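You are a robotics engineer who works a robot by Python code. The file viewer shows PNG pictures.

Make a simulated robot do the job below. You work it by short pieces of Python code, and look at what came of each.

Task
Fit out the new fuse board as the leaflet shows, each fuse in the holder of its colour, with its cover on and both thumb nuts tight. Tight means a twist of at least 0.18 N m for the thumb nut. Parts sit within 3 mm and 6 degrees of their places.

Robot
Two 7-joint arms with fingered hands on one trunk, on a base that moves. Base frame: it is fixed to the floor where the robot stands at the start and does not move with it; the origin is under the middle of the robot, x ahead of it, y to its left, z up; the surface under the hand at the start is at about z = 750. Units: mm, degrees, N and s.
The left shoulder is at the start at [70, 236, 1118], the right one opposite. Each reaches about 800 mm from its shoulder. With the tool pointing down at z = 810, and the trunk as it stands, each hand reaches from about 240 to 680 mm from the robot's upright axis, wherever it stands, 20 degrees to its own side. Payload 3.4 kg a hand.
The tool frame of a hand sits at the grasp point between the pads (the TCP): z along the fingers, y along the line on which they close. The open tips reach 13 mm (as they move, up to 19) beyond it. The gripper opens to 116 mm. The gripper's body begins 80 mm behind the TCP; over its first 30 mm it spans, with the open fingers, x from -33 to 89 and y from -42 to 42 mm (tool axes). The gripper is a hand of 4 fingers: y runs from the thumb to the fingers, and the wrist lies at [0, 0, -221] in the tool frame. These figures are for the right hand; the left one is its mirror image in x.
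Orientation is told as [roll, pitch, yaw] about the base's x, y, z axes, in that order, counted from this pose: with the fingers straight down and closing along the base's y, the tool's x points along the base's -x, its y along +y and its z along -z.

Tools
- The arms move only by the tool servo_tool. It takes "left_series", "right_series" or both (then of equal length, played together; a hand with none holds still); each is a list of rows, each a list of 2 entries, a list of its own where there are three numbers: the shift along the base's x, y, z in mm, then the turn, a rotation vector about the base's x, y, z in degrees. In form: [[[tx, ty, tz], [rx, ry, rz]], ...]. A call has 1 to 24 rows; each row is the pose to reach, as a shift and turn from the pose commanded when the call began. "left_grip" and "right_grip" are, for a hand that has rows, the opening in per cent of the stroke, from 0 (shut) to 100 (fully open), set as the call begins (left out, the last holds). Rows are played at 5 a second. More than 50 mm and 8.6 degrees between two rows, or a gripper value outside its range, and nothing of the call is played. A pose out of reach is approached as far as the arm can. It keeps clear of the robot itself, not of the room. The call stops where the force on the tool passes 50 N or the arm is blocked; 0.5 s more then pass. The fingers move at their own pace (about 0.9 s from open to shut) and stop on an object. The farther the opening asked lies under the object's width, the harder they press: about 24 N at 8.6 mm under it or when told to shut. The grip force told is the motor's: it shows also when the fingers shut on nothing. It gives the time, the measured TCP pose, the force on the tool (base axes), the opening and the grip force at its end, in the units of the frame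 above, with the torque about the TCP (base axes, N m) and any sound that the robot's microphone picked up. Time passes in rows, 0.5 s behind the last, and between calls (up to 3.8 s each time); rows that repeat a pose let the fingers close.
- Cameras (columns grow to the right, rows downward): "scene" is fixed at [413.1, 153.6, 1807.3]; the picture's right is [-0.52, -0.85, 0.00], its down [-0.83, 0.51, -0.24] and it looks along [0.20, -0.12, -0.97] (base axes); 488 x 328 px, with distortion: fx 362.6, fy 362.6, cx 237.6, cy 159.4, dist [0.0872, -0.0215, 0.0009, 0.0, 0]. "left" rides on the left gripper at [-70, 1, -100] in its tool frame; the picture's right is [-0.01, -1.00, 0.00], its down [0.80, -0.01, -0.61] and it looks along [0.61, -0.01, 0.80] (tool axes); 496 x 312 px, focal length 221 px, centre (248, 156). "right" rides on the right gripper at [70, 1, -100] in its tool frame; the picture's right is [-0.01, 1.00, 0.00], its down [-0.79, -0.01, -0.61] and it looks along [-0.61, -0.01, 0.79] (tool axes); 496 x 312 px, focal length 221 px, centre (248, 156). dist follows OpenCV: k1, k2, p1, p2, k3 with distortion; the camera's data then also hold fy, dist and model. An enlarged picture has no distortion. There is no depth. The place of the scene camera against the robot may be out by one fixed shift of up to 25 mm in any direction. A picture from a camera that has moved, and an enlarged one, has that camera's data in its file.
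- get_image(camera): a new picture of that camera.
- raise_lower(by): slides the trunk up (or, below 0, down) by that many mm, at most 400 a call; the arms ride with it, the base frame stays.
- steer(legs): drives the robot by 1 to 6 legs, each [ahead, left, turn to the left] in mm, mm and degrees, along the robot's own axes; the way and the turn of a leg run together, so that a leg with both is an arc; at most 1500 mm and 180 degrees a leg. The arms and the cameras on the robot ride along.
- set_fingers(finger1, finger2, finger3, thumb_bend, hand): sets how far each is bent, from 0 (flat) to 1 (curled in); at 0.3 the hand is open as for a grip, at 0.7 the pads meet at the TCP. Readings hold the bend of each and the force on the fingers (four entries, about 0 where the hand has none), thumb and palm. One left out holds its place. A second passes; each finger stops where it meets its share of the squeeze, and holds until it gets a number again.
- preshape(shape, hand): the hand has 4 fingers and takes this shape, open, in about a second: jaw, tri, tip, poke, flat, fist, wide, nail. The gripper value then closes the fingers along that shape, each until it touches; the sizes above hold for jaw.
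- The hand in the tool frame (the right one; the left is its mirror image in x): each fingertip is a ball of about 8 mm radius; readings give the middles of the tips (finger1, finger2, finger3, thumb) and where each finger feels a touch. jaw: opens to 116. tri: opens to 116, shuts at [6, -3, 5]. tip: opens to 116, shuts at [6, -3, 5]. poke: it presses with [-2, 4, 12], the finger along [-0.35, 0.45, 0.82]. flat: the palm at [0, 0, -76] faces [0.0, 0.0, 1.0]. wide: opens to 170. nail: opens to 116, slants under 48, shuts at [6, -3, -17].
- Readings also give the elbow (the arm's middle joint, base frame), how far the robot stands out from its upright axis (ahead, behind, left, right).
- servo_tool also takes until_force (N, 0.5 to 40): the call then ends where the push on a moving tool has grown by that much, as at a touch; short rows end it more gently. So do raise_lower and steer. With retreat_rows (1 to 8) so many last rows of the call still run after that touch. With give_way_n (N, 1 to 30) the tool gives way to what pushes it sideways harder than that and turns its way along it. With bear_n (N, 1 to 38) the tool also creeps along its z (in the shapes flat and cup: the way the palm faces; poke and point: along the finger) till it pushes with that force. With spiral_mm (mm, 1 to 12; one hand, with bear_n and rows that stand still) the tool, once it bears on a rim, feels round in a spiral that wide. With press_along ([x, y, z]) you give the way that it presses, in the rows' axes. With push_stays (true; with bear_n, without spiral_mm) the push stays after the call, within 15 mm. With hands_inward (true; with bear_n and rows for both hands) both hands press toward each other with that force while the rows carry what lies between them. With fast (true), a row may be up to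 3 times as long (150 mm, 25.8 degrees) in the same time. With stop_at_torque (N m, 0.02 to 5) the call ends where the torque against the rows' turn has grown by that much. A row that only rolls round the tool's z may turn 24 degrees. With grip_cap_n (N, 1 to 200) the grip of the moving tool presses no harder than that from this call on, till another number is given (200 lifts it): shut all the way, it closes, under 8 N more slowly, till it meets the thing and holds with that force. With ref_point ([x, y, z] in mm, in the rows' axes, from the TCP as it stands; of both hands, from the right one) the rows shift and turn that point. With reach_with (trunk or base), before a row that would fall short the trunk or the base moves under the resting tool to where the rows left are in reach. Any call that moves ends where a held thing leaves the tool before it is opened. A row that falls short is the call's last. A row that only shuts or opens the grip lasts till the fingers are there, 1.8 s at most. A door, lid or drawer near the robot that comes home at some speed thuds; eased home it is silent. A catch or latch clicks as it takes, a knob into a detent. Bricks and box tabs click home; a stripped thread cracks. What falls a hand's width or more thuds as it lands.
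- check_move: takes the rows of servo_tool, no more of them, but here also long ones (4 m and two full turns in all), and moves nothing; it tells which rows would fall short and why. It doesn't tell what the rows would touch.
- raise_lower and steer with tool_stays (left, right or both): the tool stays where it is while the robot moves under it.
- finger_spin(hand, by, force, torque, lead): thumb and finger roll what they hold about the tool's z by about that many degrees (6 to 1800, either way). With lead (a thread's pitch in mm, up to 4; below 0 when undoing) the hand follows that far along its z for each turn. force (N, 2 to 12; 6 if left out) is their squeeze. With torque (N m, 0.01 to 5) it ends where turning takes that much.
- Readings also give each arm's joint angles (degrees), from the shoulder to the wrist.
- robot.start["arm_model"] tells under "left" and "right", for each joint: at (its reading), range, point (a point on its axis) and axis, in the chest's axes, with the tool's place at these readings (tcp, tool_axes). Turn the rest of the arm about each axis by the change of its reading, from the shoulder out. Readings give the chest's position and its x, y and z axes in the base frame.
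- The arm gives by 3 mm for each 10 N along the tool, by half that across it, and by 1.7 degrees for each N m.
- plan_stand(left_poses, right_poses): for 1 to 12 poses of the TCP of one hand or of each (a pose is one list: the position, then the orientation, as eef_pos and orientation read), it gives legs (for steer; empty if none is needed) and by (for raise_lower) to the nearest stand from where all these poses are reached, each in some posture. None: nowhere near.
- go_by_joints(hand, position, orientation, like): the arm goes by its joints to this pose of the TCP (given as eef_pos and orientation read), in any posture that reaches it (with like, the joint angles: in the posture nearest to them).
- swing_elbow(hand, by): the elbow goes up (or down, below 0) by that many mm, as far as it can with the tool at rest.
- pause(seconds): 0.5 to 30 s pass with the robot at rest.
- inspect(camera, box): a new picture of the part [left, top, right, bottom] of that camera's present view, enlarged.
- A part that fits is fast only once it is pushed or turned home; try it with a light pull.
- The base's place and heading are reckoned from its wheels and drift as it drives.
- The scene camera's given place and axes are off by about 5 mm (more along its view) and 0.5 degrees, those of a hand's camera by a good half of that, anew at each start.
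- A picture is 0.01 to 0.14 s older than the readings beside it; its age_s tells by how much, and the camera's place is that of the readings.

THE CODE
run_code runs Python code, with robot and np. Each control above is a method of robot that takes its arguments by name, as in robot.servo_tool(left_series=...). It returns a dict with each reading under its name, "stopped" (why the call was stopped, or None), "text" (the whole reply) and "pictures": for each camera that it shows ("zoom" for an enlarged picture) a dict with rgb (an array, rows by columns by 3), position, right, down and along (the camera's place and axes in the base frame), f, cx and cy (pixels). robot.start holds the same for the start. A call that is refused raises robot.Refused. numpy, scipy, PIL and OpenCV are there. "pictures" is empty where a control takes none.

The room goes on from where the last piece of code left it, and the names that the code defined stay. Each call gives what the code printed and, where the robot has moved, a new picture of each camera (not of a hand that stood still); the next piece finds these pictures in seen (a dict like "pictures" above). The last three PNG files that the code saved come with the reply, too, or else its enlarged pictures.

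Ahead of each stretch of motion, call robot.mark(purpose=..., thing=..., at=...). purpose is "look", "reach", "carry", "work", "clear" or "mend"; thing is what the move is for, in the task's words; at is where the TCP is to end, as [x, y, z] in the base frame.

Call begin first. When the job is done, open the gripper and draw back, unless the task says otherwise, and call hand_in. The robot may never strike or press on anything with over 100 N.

Request:
begin()

```text
The code runs in /workdir/runs/start0.
clock: 0.0
left_eef_pos: [360.9, 194.7, 1072.2]
left_orientation: [0.0, 0.1, -0.1]
left_force: [0.1, -0.1, 0.2]
left_torque: [0.03, 0.01, 0.02]
left_opening: 115.8
left_gripper_force: 0.0
left_shape: jaw
left_bend: [0.3, 0.3, 0.3, 0.3]
left_finger forces: [0.0, 0.1, 0.0, 0.0, 0.0, 0.0]
left_fingertips: [[-18.2, 65.5, 5.1], [18.6, 65.9, 4.7], [19.5, -66.1, 5.3], [-18.8, -65.4, 4.7]]
left_joint angles: [97.7, 54.1, -63.9, 119.6, -68.5, 115.2, -18.6]
left_elbow: [248.3, 443.4, 1154.0]
right_eef_pos: [428.8, -172.0, 1059.3]
right_orientation: [0.1, 0.1, -0.1]
right_force: [-0.3, -0.4, 0.6]
right_torque: [-0.01, -0.01, 0.01]
right_opening: 116.0
right_gripper_force: 0.1
right_shape: jaw
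right_bend: [0.3, 0.3, 0.3, 0.3]
right_finger forces: [0.1, 0.0, 0.0, 0.0, 0.0, 0.0]
right_fingertips: [[19.2, 66.2, 6.1], [-18.3, 66.0, 5.0], [-19.2, -66.4, 4.5], [19.3, -65.8, 5.2]]
right_joint angles: [94.8, 43.8, -66.0, 105.3, -78.7, 115.2, 154.8]
right_elbow: [283.9, -404.9, 1148.1]
trunk travel left (down, up): [-625.0, 315.0]
robot x, y, heading: [-3.3, 3.5, -0.2]
stands out: [476.0, 263.0, 514.0, 479.0]
chest position: [3.3, -0.3, 1118.9]
chest axes: [[1.0, 0.0, -0.0026], [0.0, 1.0, -0.0001], [0.0026, 0.0001, 1.0]]
at 0 s; pictures: scene, right, left
```

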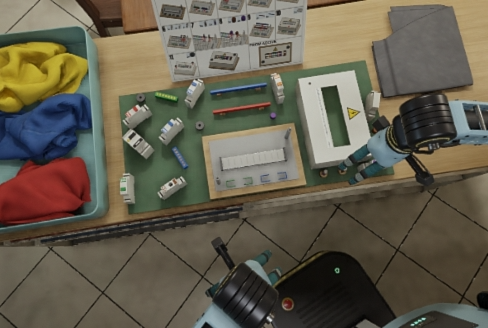

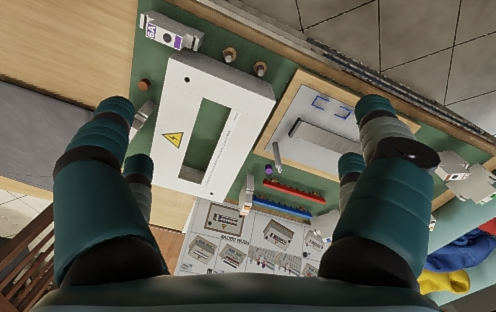

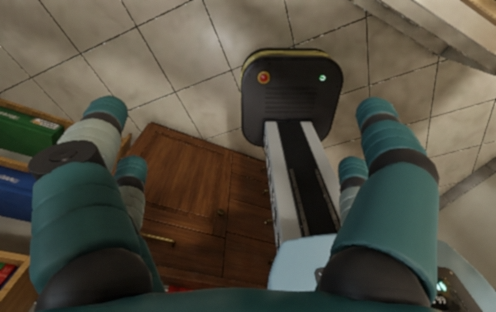

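```python
import numpy as np, cv2
from PIL import Image
print(robot.start.keys())
for k,v in robot.start['pictures'].items():
    print(k,{a:(b if a!='rgb' else b.shape) for a,b in v.items()})
print(robot.start['arm_model'])
r=robot.inspect(camera='scene',box=[150,0,320,90])
print(r['text'])
z=r['pictures']['zoom']; print({a:(b if a!='rgb' else b.shape) for a,b in z.items()})
Image.fromarray(z['rgb']).save('a.png')
r=robot.inspect(camera='scene',box=[110,70,260,220])
Image.fromarray(r['pictures']['zoom']['rgb']).save('b.png')
r=robot.inspect(camera='scene',box=[250,50,410,210])
Image.fromarray(r['pictures']['zoom']['rgb']).save('c.png')
```

```text
dict_keys(['stopped', 'text', 'clock', 'left_eef_pos', 'left_orientation', 'left_force', 'left_torque', 'left_opening', 'left_gripper_force', 'left_shape', 'left_bend', 'left_finger forces', 'left_fingertips', 'left_joint angles', 'left_elbow', 'right_eef_pos', 'right_orientation', 'right_force', 'right_torque', 'right_opening', 'right_gripper_force', 'right_shape', 'right_bend', 'right_finger forces', 'right_fingertips', 'right_joint angles', 'right_elbow', 'trunk travel left (down, up)', 'robot x, y, heading', 'stands out', 'chest position', 'chest axes', 'pictures', 'arm_model'])
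scene {'position': array([ 413.1,  153.6, 1807.3]), 'right': array([-0.5234, -0.8521,  0.    ]), 'down': array([-0.8279,  0.5086, -0.2362]), 'along': array([ 0.2013, -0.1236, -0.9717]), 'f': 362.6, 'cx': 237.6, 'cy': 159.4, 'fy': 362.6, 'dist': array([ 0.0872, -0.0215,  0.0009,  0.    ,  0.    ]), 'model': 'radial', 'age_s': 0.066, 'rgb': (328, 488, 3)}
right {'position': array([ 359.6, -171.4, 1158.7]), 'right': array([0.0082, 1.    , 0.0011]), 'down': array([ 0.7949, -0.0071,  0.6066]), 'along': array([ 0.6067, -0.0041, -0.7949]), 'f': 221.4, 'cx': 248.0, 'cy': 156.0, 'age_s': 0.033, 'rgb': (312, 496, 3)}
left {'position': array([ 432. ,  195.6, 1171.5]), 'right': array([ 9.7e-03, -1.0e+00,  2.0e-04]), 'down': array([-0.7937, -0.0076,  0.6083]), 'along': array([-0.6082, -0.006 , -0.7938]), 'f': 221.4, 'cx': 248.0, 'cy': 156.0, 'age_s': 0.022, 'rgb': (312, 496, 3)}
{'left': {'at': [97.74, 54.12, -63.86, 119.62, -68.51, 115.16, -18.57], 'range': [[-66.0, 170.0], [-23.0, 147.0], [-147.0, 147.0], [2.0, 144.0], [-164.0, 164.0], [-115.0, 115.0], [-172.0, 172.0]], 'point': [[67.1, 169.0, 0.3], [67.1, 235.9, 0.3], [114.7, 302.4, 6.9], [244.8, 442.5, 37.7], [296.5, 371.9, 88.7], [355.7, 194.8, 176.7], [355.9, 194.8, 121.7]], 'axis': [[0.0, -1.0, -0.0001], [-0.1372, -0.0001, 0.9905], [-0.5805, -0.8103, -0.0805], [0.4768, -0.2581, -0.8403], [-0.2869, 0.8579, -0.4263], [0.9478, 0.3189, 0.0039], [-0.0041, -0.0001, 1.0]], 'slides': [False, False, False, False, False, False, False], 'tcp': [356.6, 194.9, -44.7], 'tool_axes': [[-1.0, -0.0004, -0.0041], [-0.0004, 1.0, 0.0001], [0.0041, 0.0001, -1.0]]}, 'right': {'at': [94.77, 43.78, -65.96, 105.31, -78.69, 115.2, 154.79], 'range': [[-66.0, 170.0], [-23.0, 147.0], [-147.0, 147.0], [2.0, 144.0], [-164.0, 164.0], [-115.0, 115.0], [-172.0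, 172.0]], 'point': [[67.1, -169.3, 0.2], [67.1, -236.2, 0.2], [126.1, -293.0, 5.3], [280.9, -406.6, 30.3], [342.5, -341.2, 77.0], [421.7, -172.3, 165.2], [421.9, -172.3, 110.2]], 'axis': [[0.0, -1.0, -0.0001], [0.0857, 0.0001, -0.9963], [0.7194, -0.6919, 0.0618], [-0.359, -0.2942, 0.8858], [0.3837, 0.8186, 0.4274], [-0.9047, 0.426, -0.0038], [0.0042, 0.0, -1.0]], 'slides': [False, False, False, False, False, False, False], 'tcp': [422.6, -172.2, -56.2], 'tool_axes': [[-1.0, 0.0001, -0.0042], [0.0001, 1.0, 0.0], [0.0042, 0.0, -1.0]]}}
2.89 times; it has an f, cx and cy of its own
{'position': array([ 413.1,  153.6, 1807.3]), 'right': array([-0.5234, -0.8521,  0.    ]), 'down': array([-0.8279,  0.5086, -0.2362]), 'along': array([ 0.2013, -0.1236, -0.9717]), 'f': 1048.6, 'cx': 251.3, 'cy': 483.6, 'age_s': 0.066, 'rgb': (327, 488, 3)}
at 0 s; pictures: a.png, b.png, c.png
```

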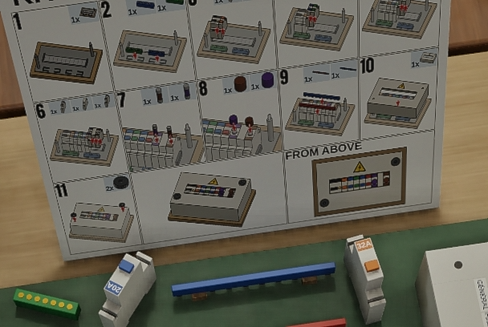

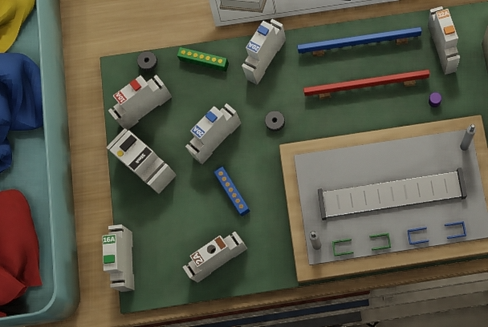

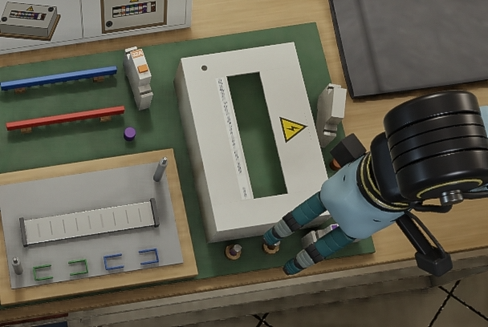

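```python
def zoom(cam,box,name=None,scale=1):
    r=robot.inspect(camera=cam,box=box)
    z=r['pictures']['zoom']
    if name:
        im=Image.fromarray(z['rgb'])
        if scale!=1: im=im.resize((int(im.width*scale),int(im.height*scale)),Image.LANCZOS)
        im.save(name)
    return z
z=zoom('scene',[150,0,232,55],'a.png',2)
z=zoom('scene',[228,0,310,55],'b.png',2)
z=zoom('scene',[160,35,242,90],'c.png',2)
```

```text
at 0 s; pictures: a.png, b.png, c.png
```

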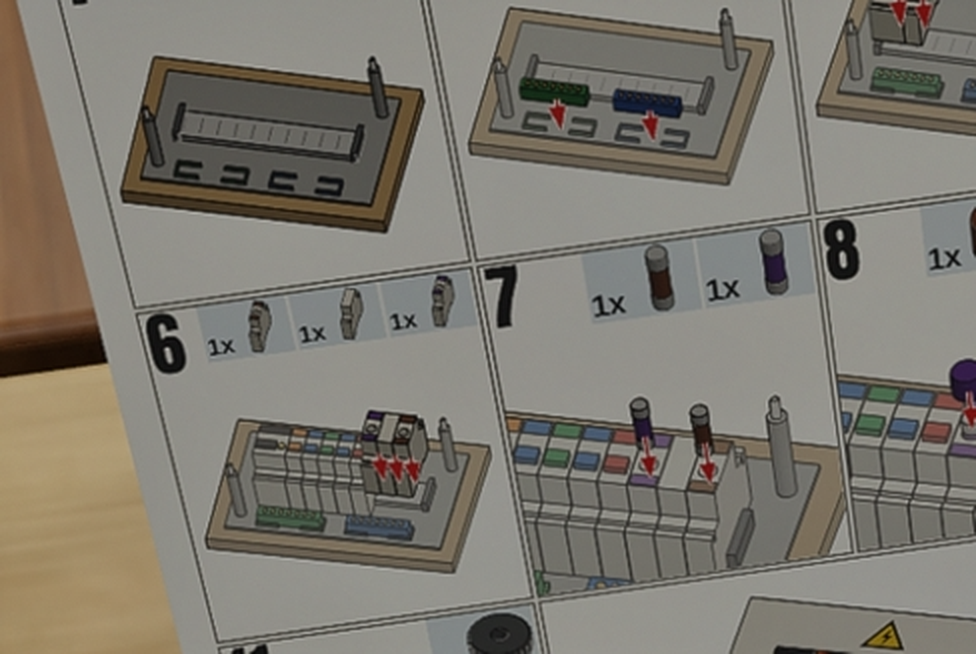

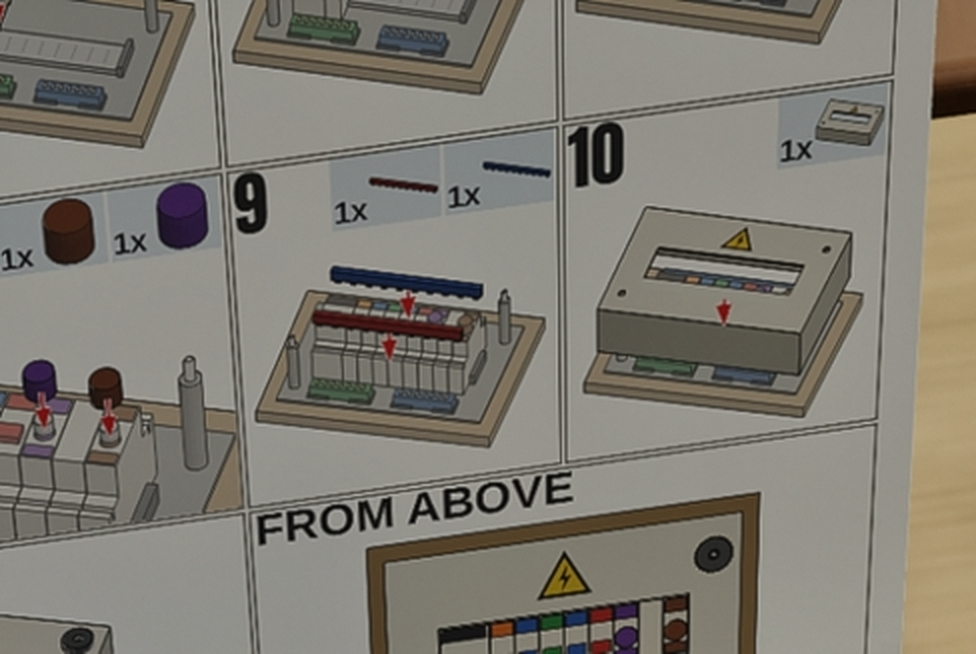

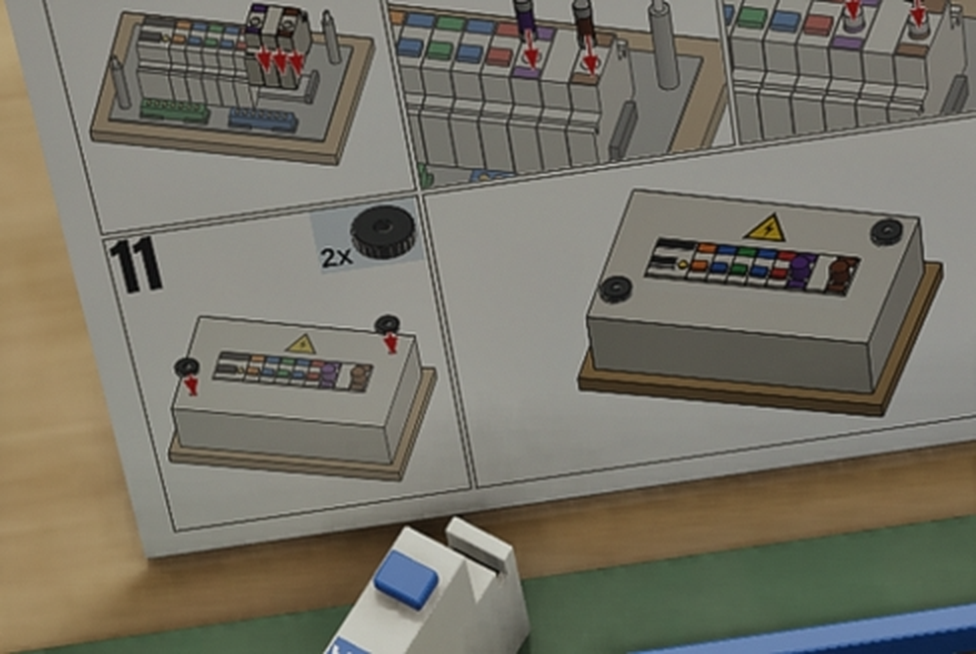

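```python
z=zoom('scene',[238,28,320,83],'a.png',2)
z=zoom('right',[170,190,340,297],'b.png',2)
z=zoom('right',[120,0,300,113],'c.png',2)
```

```text
at 0 s; pictures: a.png, b.png, c.png
```

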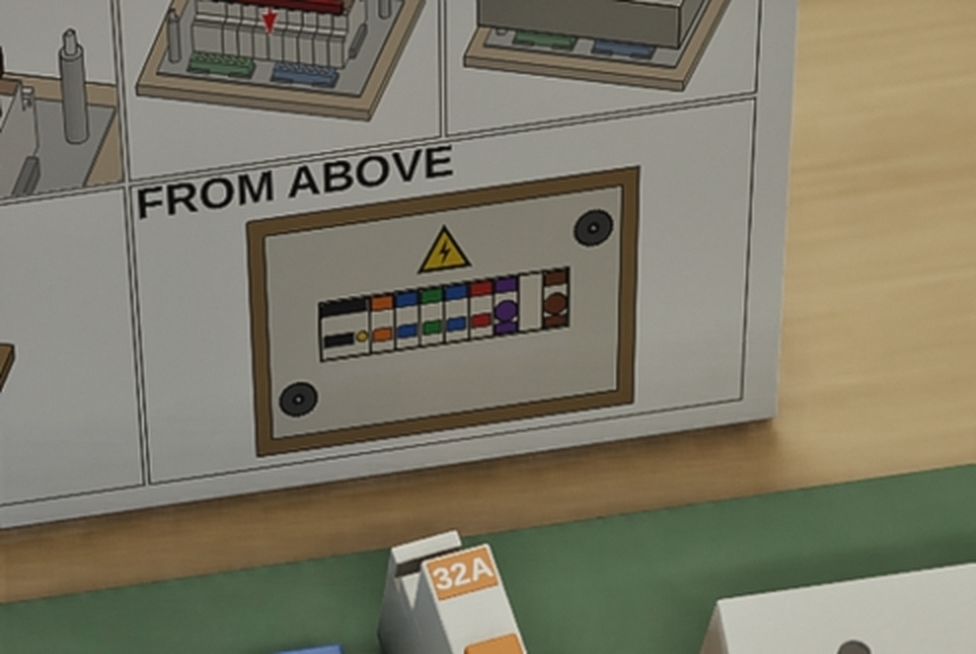

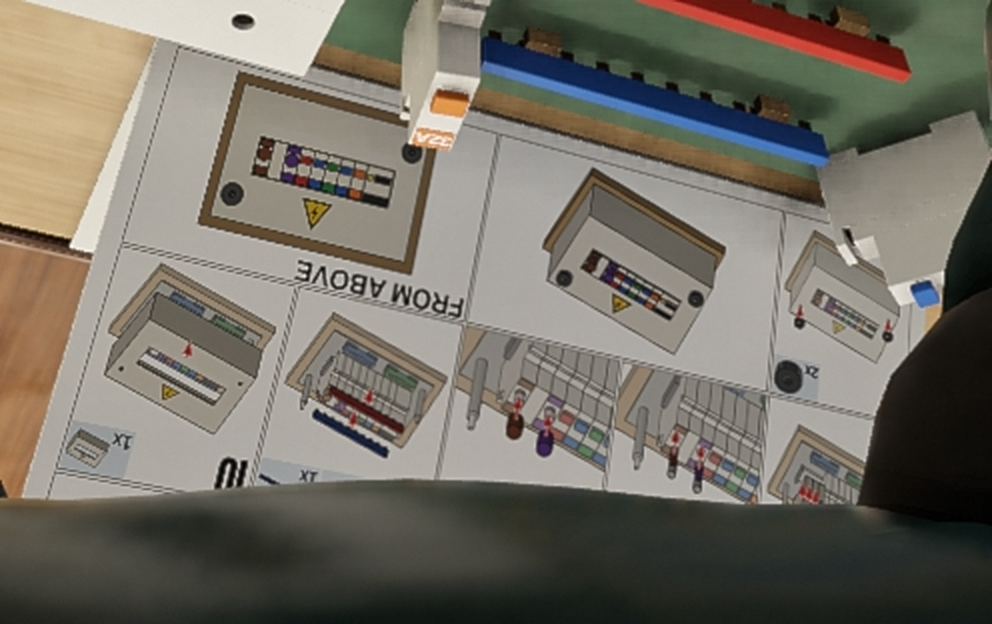

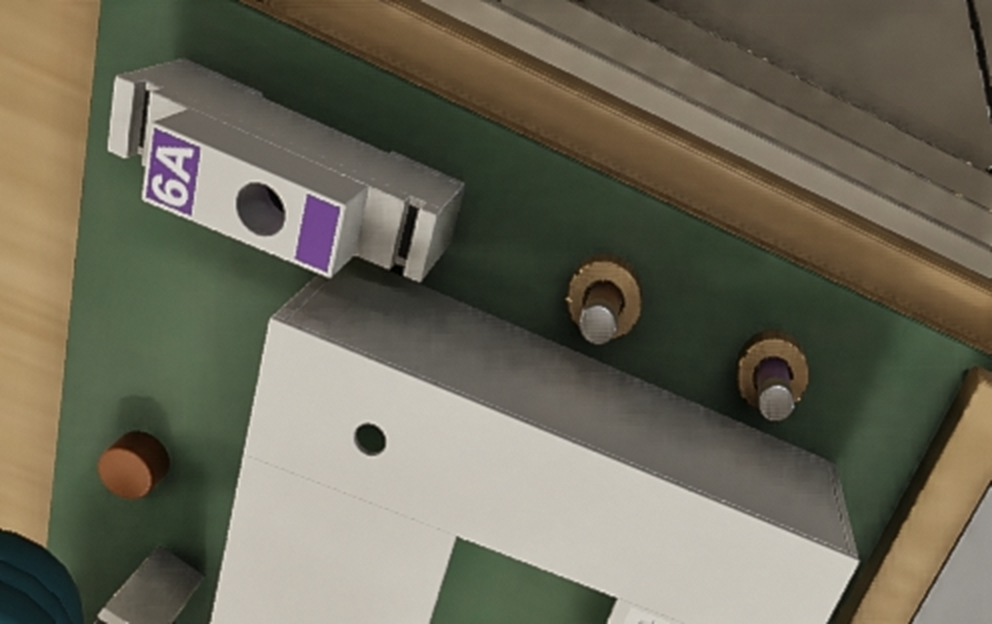

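```python
z=zoom('scene',[185,0,267,22],'a.png',2)
z=zoom('scene',[232,0,314,22],'b.png',2)
z=zoom('scene',[255,42,315,82],'c.png',2)
print({a:(b if a!='rgb' else b.shape) for a,b in z.items()})
```

```text
{'position': array([ 413.1,  153.6, 1807.3]), 'right': array([-0.5234, -0.8521,  0.    ]), 'down': array([-0.8279,  0.5086, -0.2362]), 'along': array([ 0.2013, -0.1236, -0.9717]), 'f': 2968.3, 'cx': -141.0, 'cy': 954.7, 'age_s': 0.066, 'rgb': (327, 488, 3)}
at 0 s; pictures: a.png, b.png, c.png
```

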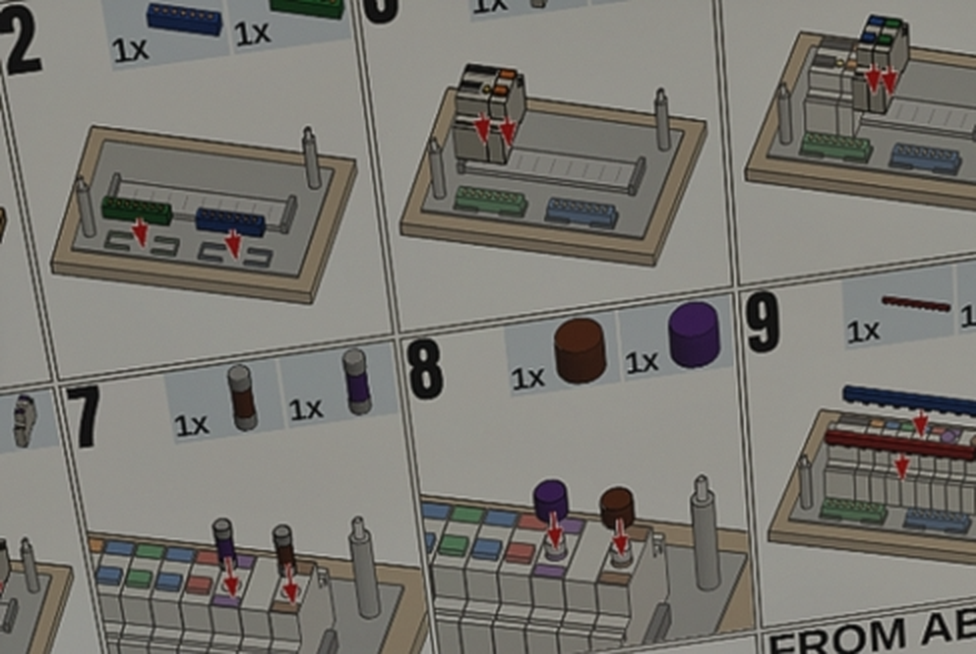

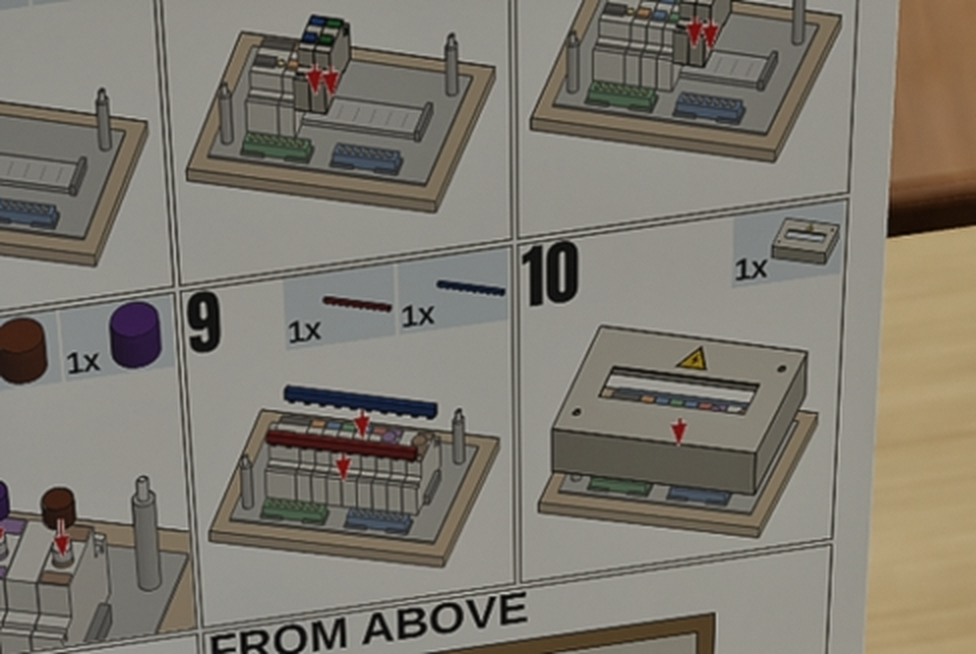

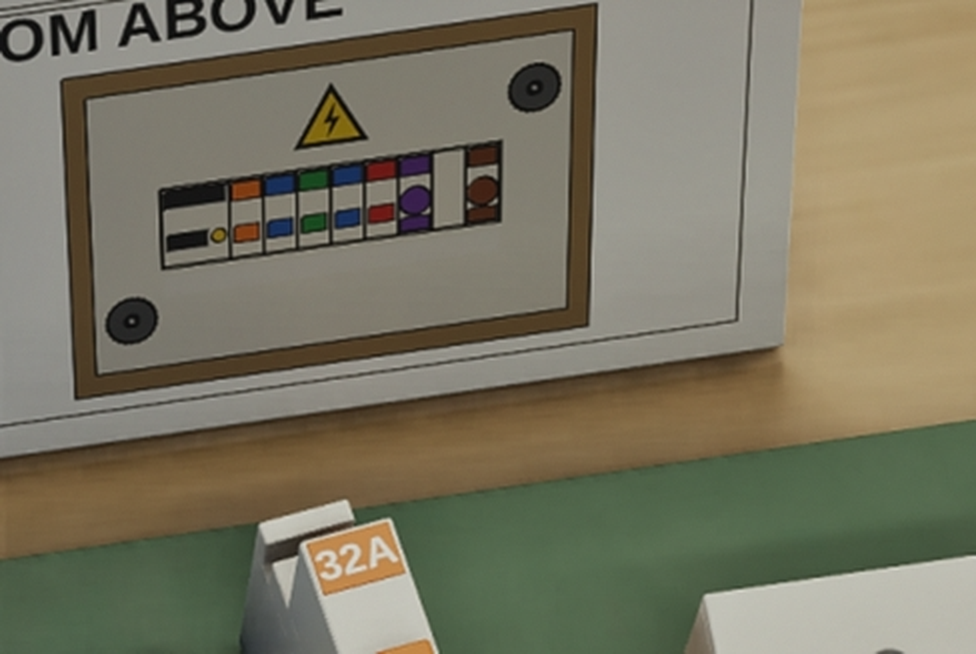

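```python
z=zoom('scene',[115,75,197,130],'a.png',2)
z=zoom('scene',[112,110,194,165],'b.png',2)
z=zoom('scene',[112,155,194,210],'c.png',2)
```

```text
at 0 s; pictures: a.png, b.png, c.png
```

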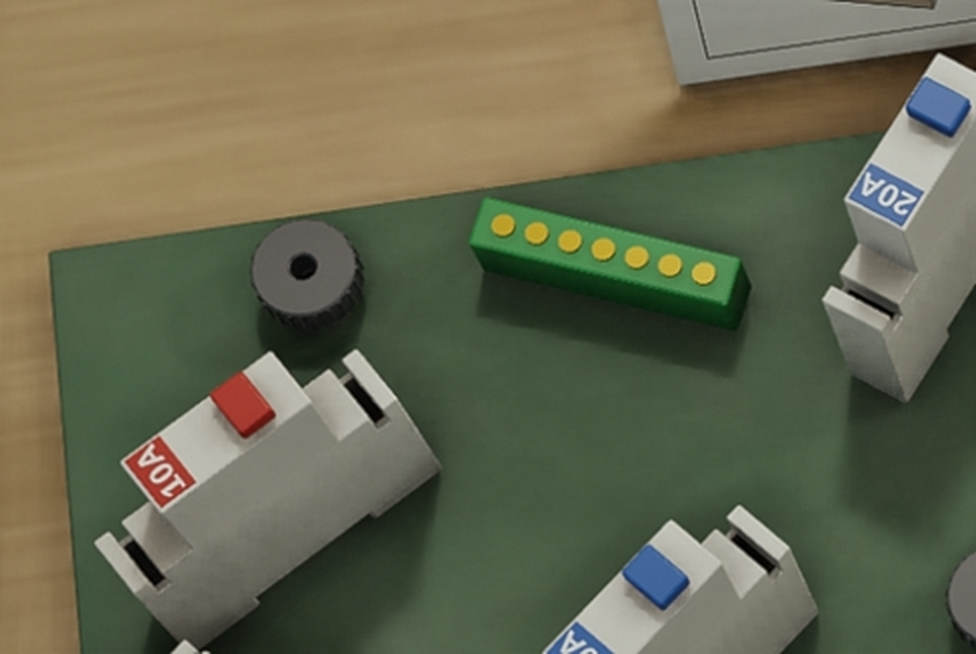

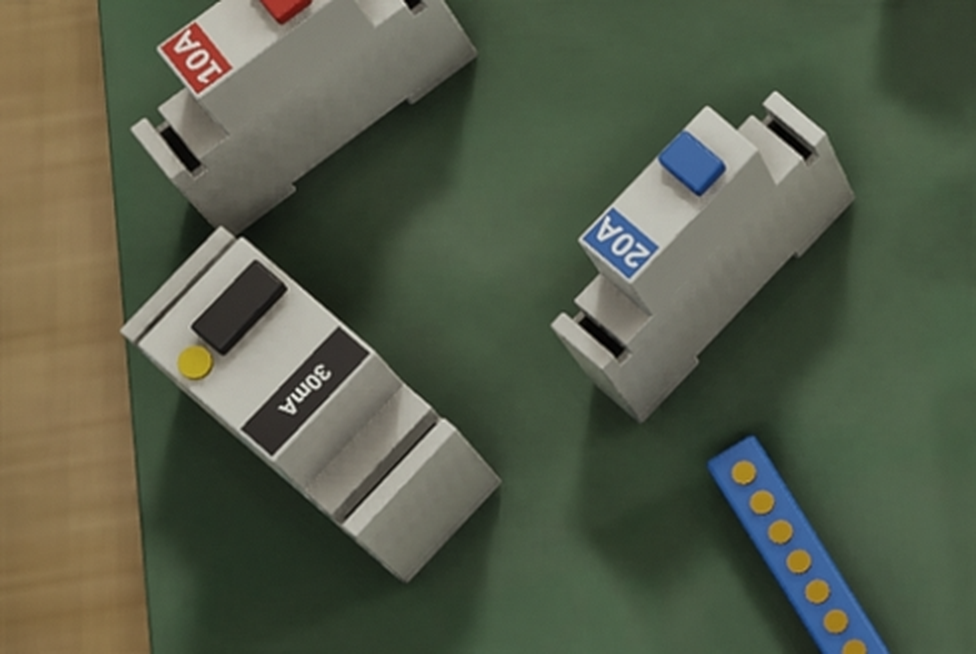

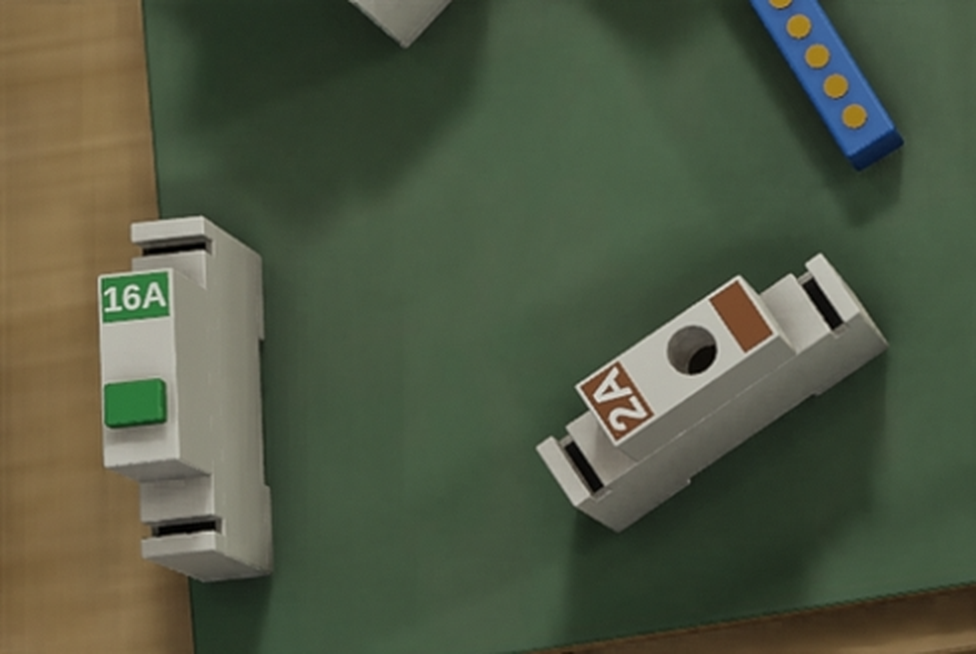

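```python
z=zoom('scene',[200,120,312,200],'a.png',2)
z=zoom('scene',[180,68,292,138],'b.png',2)
z=zoom('scene',[285,60,405,195],'c.png',2)
```

```text
at 0 s; pictures: a.png, b.png, c.png
```

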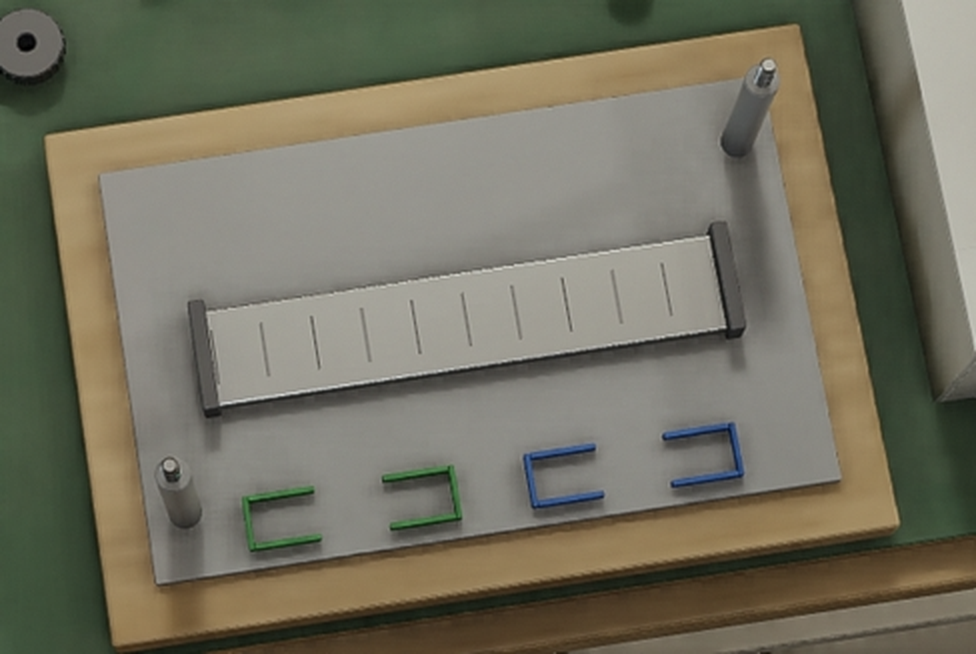

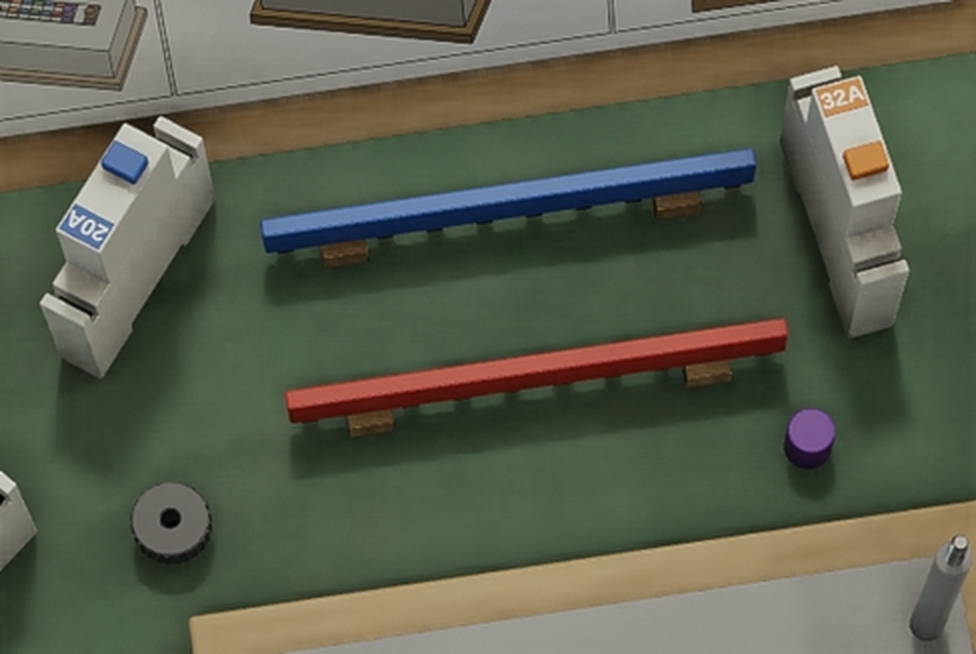

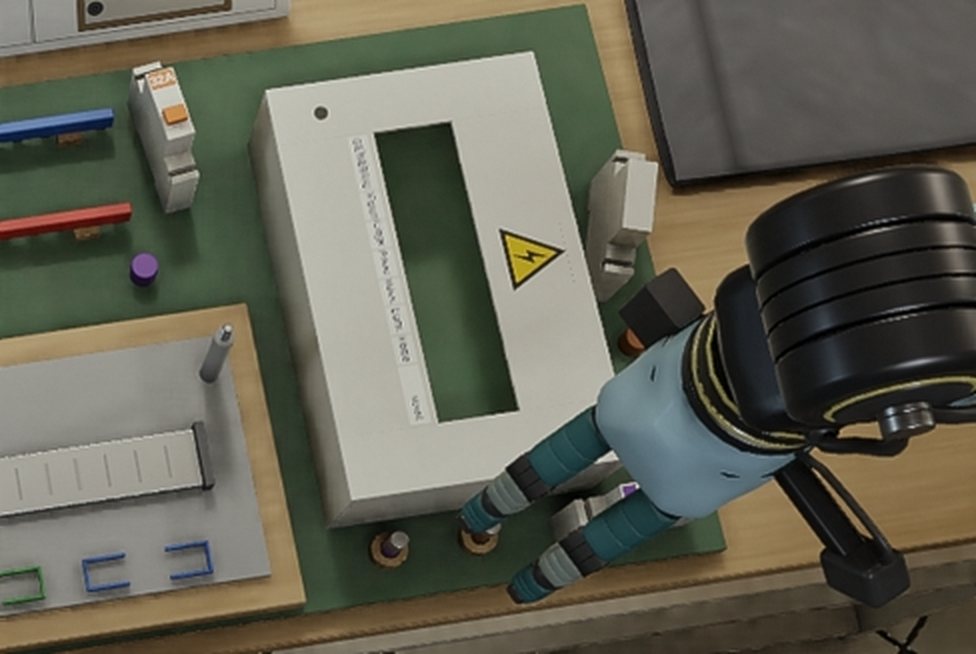

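```python
z=zoom('right',[240,60,400,190],'a.png',2)
z=zoom('right',[110,40,290,200],'b.png',2)
z=zoom('right',[220,135,340,235],'c.png',2)
```

```text
at 0 s; pictures: a.png, b.png, c.png
```

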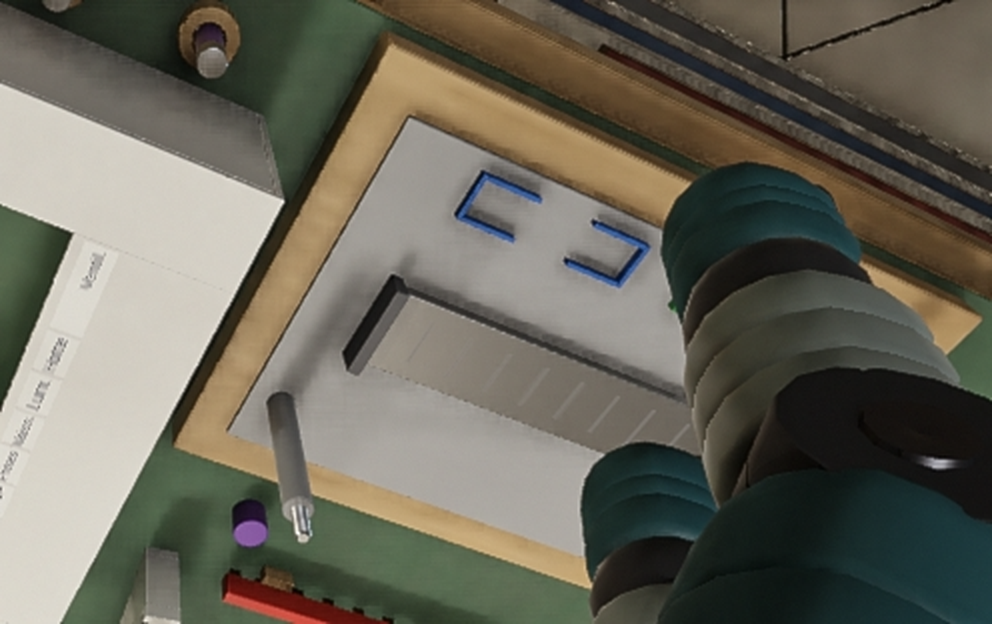

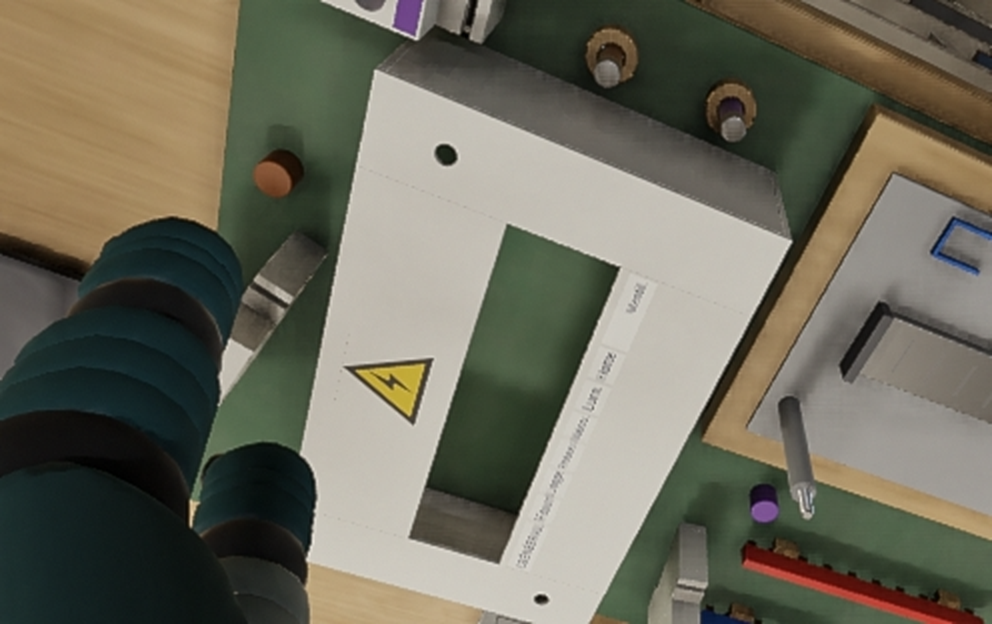

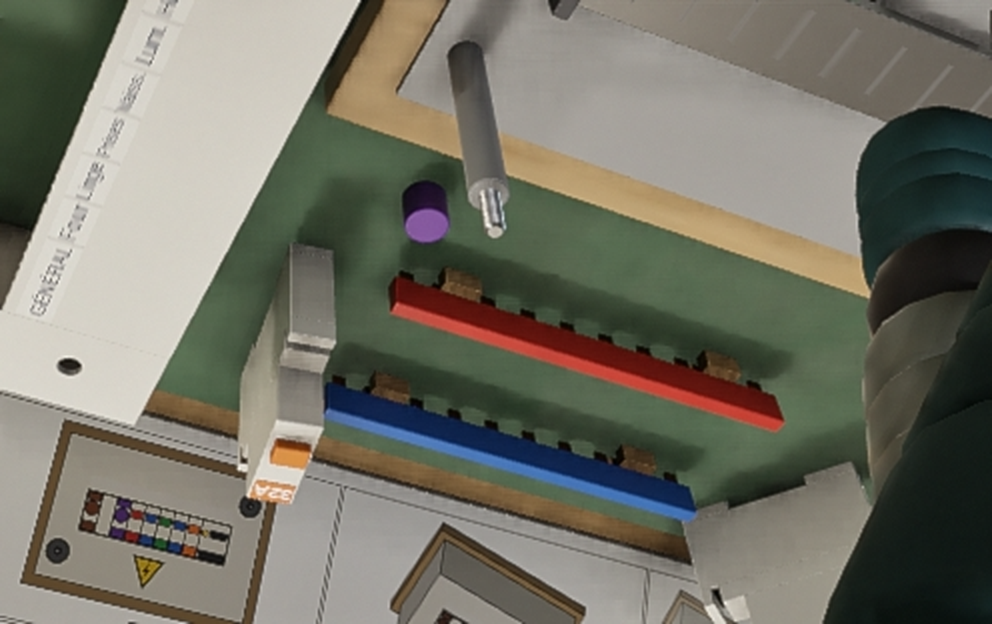

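```python
from scipy.spatial.transform import Rotation as Rot
from scipy.optimize import least_squares
np.set_printoptions(precision=2,suppress=True,linewidth=160)
Z={}
last=robot.start
def zoom(cam,box,key,name=None,scale=2):
    r=robot.inspect(camera=cam,box=[float(b) for b in box])
    z=dict(r['pictures']['zoom']); z['cam']=cam; z['scale']=scale
    if cam!='scene':
        z['tcp']=np.array(last[cam+'_eef_pos'],float); z['ori']=np.array(last[cam+'_orientation'],float)
    Z[key]=z
    if name:
        im=Image.fromarray(z['rgb']); im=im.resize((int(im.width*scale),int(im.height*scale)),Image.LANCZOS); im.save(name)
    return z
def rawray(z,px):
    s=z.get('scale',1)
    x=(px[0]/s-z['cx'])/z['f']; y=(px[1]/s-z['cy'])/z['f']
    d=z['along']+x*z['right']+y*z['down']
    return np.array(z['position'],float),d/np.linalg.norm(d)
def tri(rays):
    A=np.zeros((3,3));b=np.zeros(3)
    for o,d in rays:
        M=np.eye(3)-np.outer(d,d);A+=M;b+=M@o
    p=np.linalg.solve(A,b)
    return p,[float(np.linalg.norm(np.cross(p-o,d))) for o,d in rays]
zoom('scene',[200,120,312,200],'s_board')
zoom('scene',[180,68,292,138],'s_bars')
zoom('scene',[285,60,405,195],'s_cover')
zoom('right',[240,60,400,190],'r_board')
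zoom('right',[110,40,290,200],'r_cover')
zoom('right',[220,135,340,235],'r_bars')
zoom('right',[120,0,300,113],'r_6A')
pairs={
'plateFR':[('s_board',(840,481)),('r_board',(411,116))],
'plateBR':[('s_board',(768,80)),('r_board',(229,430))],
'woodFR':[('s_board',(899,524)),('r_board',(386,33))],
'woodBR':[('s_board',(799,25)),('r_board',(175,445))],
'woodFL':[('s_board',(113,646)),('r_board',(983,319))],
'postR':[('s_board',(768,65)),('r_bars',(495,232))],
'capP':[('s_bars',(811,430)),('r_bars',(427,226))],
'covA':[('s_cover',(267,90)),('r_bars',(138,423))],
'covB':[('s_cover',(352,500)),('r_cover',(791,241))],
'covHole':[('s_cover',(321,113)),('r_bars',(69,366))],
'win1':[('s_cover',(374,132)),('r_cover',(501,563))],
'win2':[('s_cover',(452,122)),('r_cover',(410,538))],
'win3':[('s_cover',(519,411)),('r_cover',(507,224))],
'win4':[('s_cover',(439,423)),('r_cover',(620,267))],
'fuseP':[('s_cover',(400,540)),('r_6A',(776,402))],
'blueC1':[('s_board',(741,476)),('r_board',(484,174))],
'blueC2':[('s_board',(535,506)),('r_board',(647,247))],
}
for k,v in pairs.items():
    print(k,*tri([rawray(Z[a],p) for a,p in v]))
```

```text
plateFR [481.51 -87.86 816.67] [0.9601059011520228, 0.9601059011518833]
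plateBR [ 612.4  -144.39  811.75] [4.037779994849605, 4.037779994849565]
woodFR [458.34 -98.05 809.45] [1.8698618321211768, 1.8698618321210803]
woodBR [ 624.97 -166.5   805.04] [4.583920364173313, 4.583920364173397]
woodFL [566.56 149.19 799.59] [1.1803317869349086, 1.1803317869349097]
postR [ 601.22 -123.99  889.82] [3.496973238871736, 3.4969732388715853]
capP [ 680.04 -131.1   797.82] [3.79932546230588, 3.799325462305931]
covA [ 719.25 -232.55  852.81] [6.337238768157969, 6.337238768157988]
covB [ 488.55 -135.14  868.93] [2.3531721892284465, 2.3531721892284323]
covHole [ 691.16 -252.11  852.47] [5.627681736550272, 5.62768173655037]
win1 [ 664.72 -270.13  853.2 ] [6.692680103330525, 6.692680103330534]
win2 [ 646.83 -312.23  853.17] [6.767484264330227, 6.767484264330482]
win3 [ 480.93 -237.44  872.69] [4.944083563796729, 4.944083563796818]
win4 [ 498.57 -198.22  869.95] [4.139125755652266, 4.139125755652319]
fuseP [ 458.21 -154.82  838.33] [2.0456529546839377, 2.045652954683903]
blueC1 [500.86 -60.44 816.91] [0.4985686043291024, 0.4985686043291536]
blueC2 [529.5    3.71 813.26] [0.03957278797937171, 0.03957278797922844]
at 0 s; pictures: 027_zoom.png, 028_zoom.png, 029_zoom.png
```

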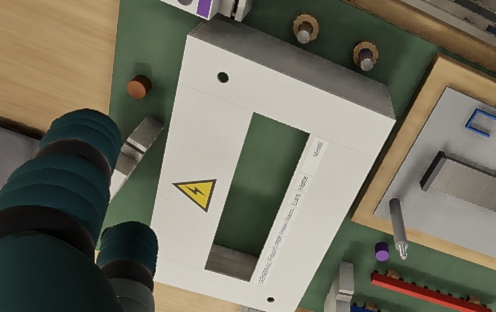

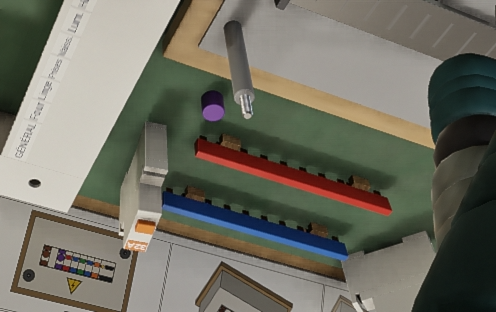

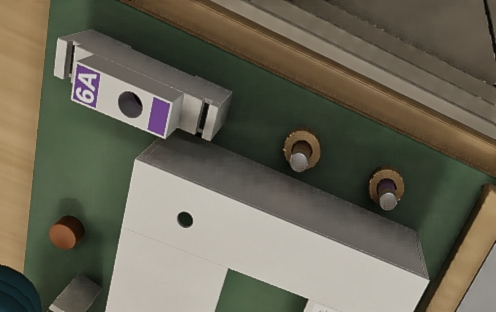

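```python
zoom('scene',[330,150,390,190],'s_rf','a.png')
zoom('scene',[235,240,295,280],'s_lf','b.png')
R0=np.array([[-1,0,0],[0,1,0],[0,0,-1.]])
def Rtool(ori): return Rot.from_euler('xyz',ori,degrees=True).as_matrix()@R0
def proj_raw(z,P):
    d=np.atleast_2d(P)-z['position']; s=z.get('scale',1)
    w=d@z['along']
    return np.c_[(d@z['right']/w*z['f']+z['cx'])*s,(d@z['down']/w*z['f']+z['cy'])*s]
for h,k in (('right','s_rf'),('left','s_lf')):
    P=np.array(last[h+'_eef_pos'])+np.array(last[h+'_fingertips'])@Rtool(last[h+'_orientation']).T
    print(P,proj_raw(Z[k],P))
for h in('right','left'):
    c=robot.start['pictures'][h];R=Rtool(last[h+'_orientation'])
    print(h,R.T@(c['position']-np.array(last[h+'_eef_pos'])),R.T@c['right'],R.T@c['down'],R.T@c['along'])
print(robot.start['text'])
```

```text
[[ 409.71 -105.76 1053.35]
 [ 447.21 -106.02 1054.38]
 [ 447.88 -238.43 1054.65]
 [ 409.38 -237.76 1054.02]] [[ 235.88  536.69]
 [  70.67  289.87]
 [ 891.75 -228.72]
 [1063.94   15.64]]
[[ 379.21  260.17 1067.07]
 [ 342.41  260.63 1067.53]
 [ 341.28  128.63 1066.93]
 [ 379.58  129.27 1067.47]] [[-577.5   877.49]
 [-422.61 1165.16]
 [ 536.37  553.15]
 [ 360.56  273.06]]
right [ 69.37   0.65 -99.28] [-0.01  1.    0.  ] [-0.79 -0.   -0.61] [-0.61 -0.    0.79]
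left [-70.92   1.02 -99.42] [-0.01 -1.   -0.  ] [ 0.79 -0.01 -0.61] [ 0.61 -0.01  0.79]
clock: 0.0
left_eef_pos: [360.9, 194.7, 1072.2]
left_orientation: [0.0, 0.1, -0.1]
left_force: [0.1, -0.1, 0.2]
left_torque: [0.03, 0.01, 0.02]
left_opening: 115.8
left_gripper_force: 0.0
left_shape: jaw
left_bend: [0.3, 0.3, 0.3, 0.3]
left_finger forces: [0.0, 0.1, 0.0, 0.0, 0.0, 0.0]
left_fingertips: [[-18.2, 65.5, 5.1], [18.6, 65.9, 4.7], [19.5, -66.1, 5.3], [-18.8, -65.4, 4.7]]
left_joint angles: [97.7, 54.1, -63.9, 119.6, -68.5, 115.2, -18.6]
left_elbow: [248.3, 443.4, 1154.0]
right_eef_pos: [428.8, -172.0, 1059.3]
right_orientation: [0.1, 0.1, -0.1]
right_force: [-0.3, -0.4, 0.6]
right_torque: [-0.01, -0.01, 0.01]
right_opening: 116.0
right_gripper_force: 0.1
right_shape: jaw
right_bend: [0.3, 0.3, 0.3, 0.3]
right_finger forces: [0.1, 0.0, 0.0, 0.0, 0.0, 0.0]
right_fingertips: [[19.2, 66.2, 6.1], [-18.3, 66.0, 5.0], [-19.2, -66.4, 4.5], [19.3, -65.8, 5.2]]
right_joint angles: [94.8, 43.8, -66.0, 105.3, -78.7, 115.2, 154.8]
right_elbow: [283.9, -404.9, 1148.1]
trunk travel left (down, up): [-625.0, 315.0]
robot x, y, heading: [-3.3, 3.5, -0.2]
stands out: [476.0, 263.0, 514.0, 479.0]
chest position: [3.3, -0.3, 1118.9]
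chest axes: [[1.0, 0.0, -0.0026], [0.0, 1.0, -0.0001], [0.0026, 0.0001, 1.0]]
at 0 s; pictures: a.png, b.png
```

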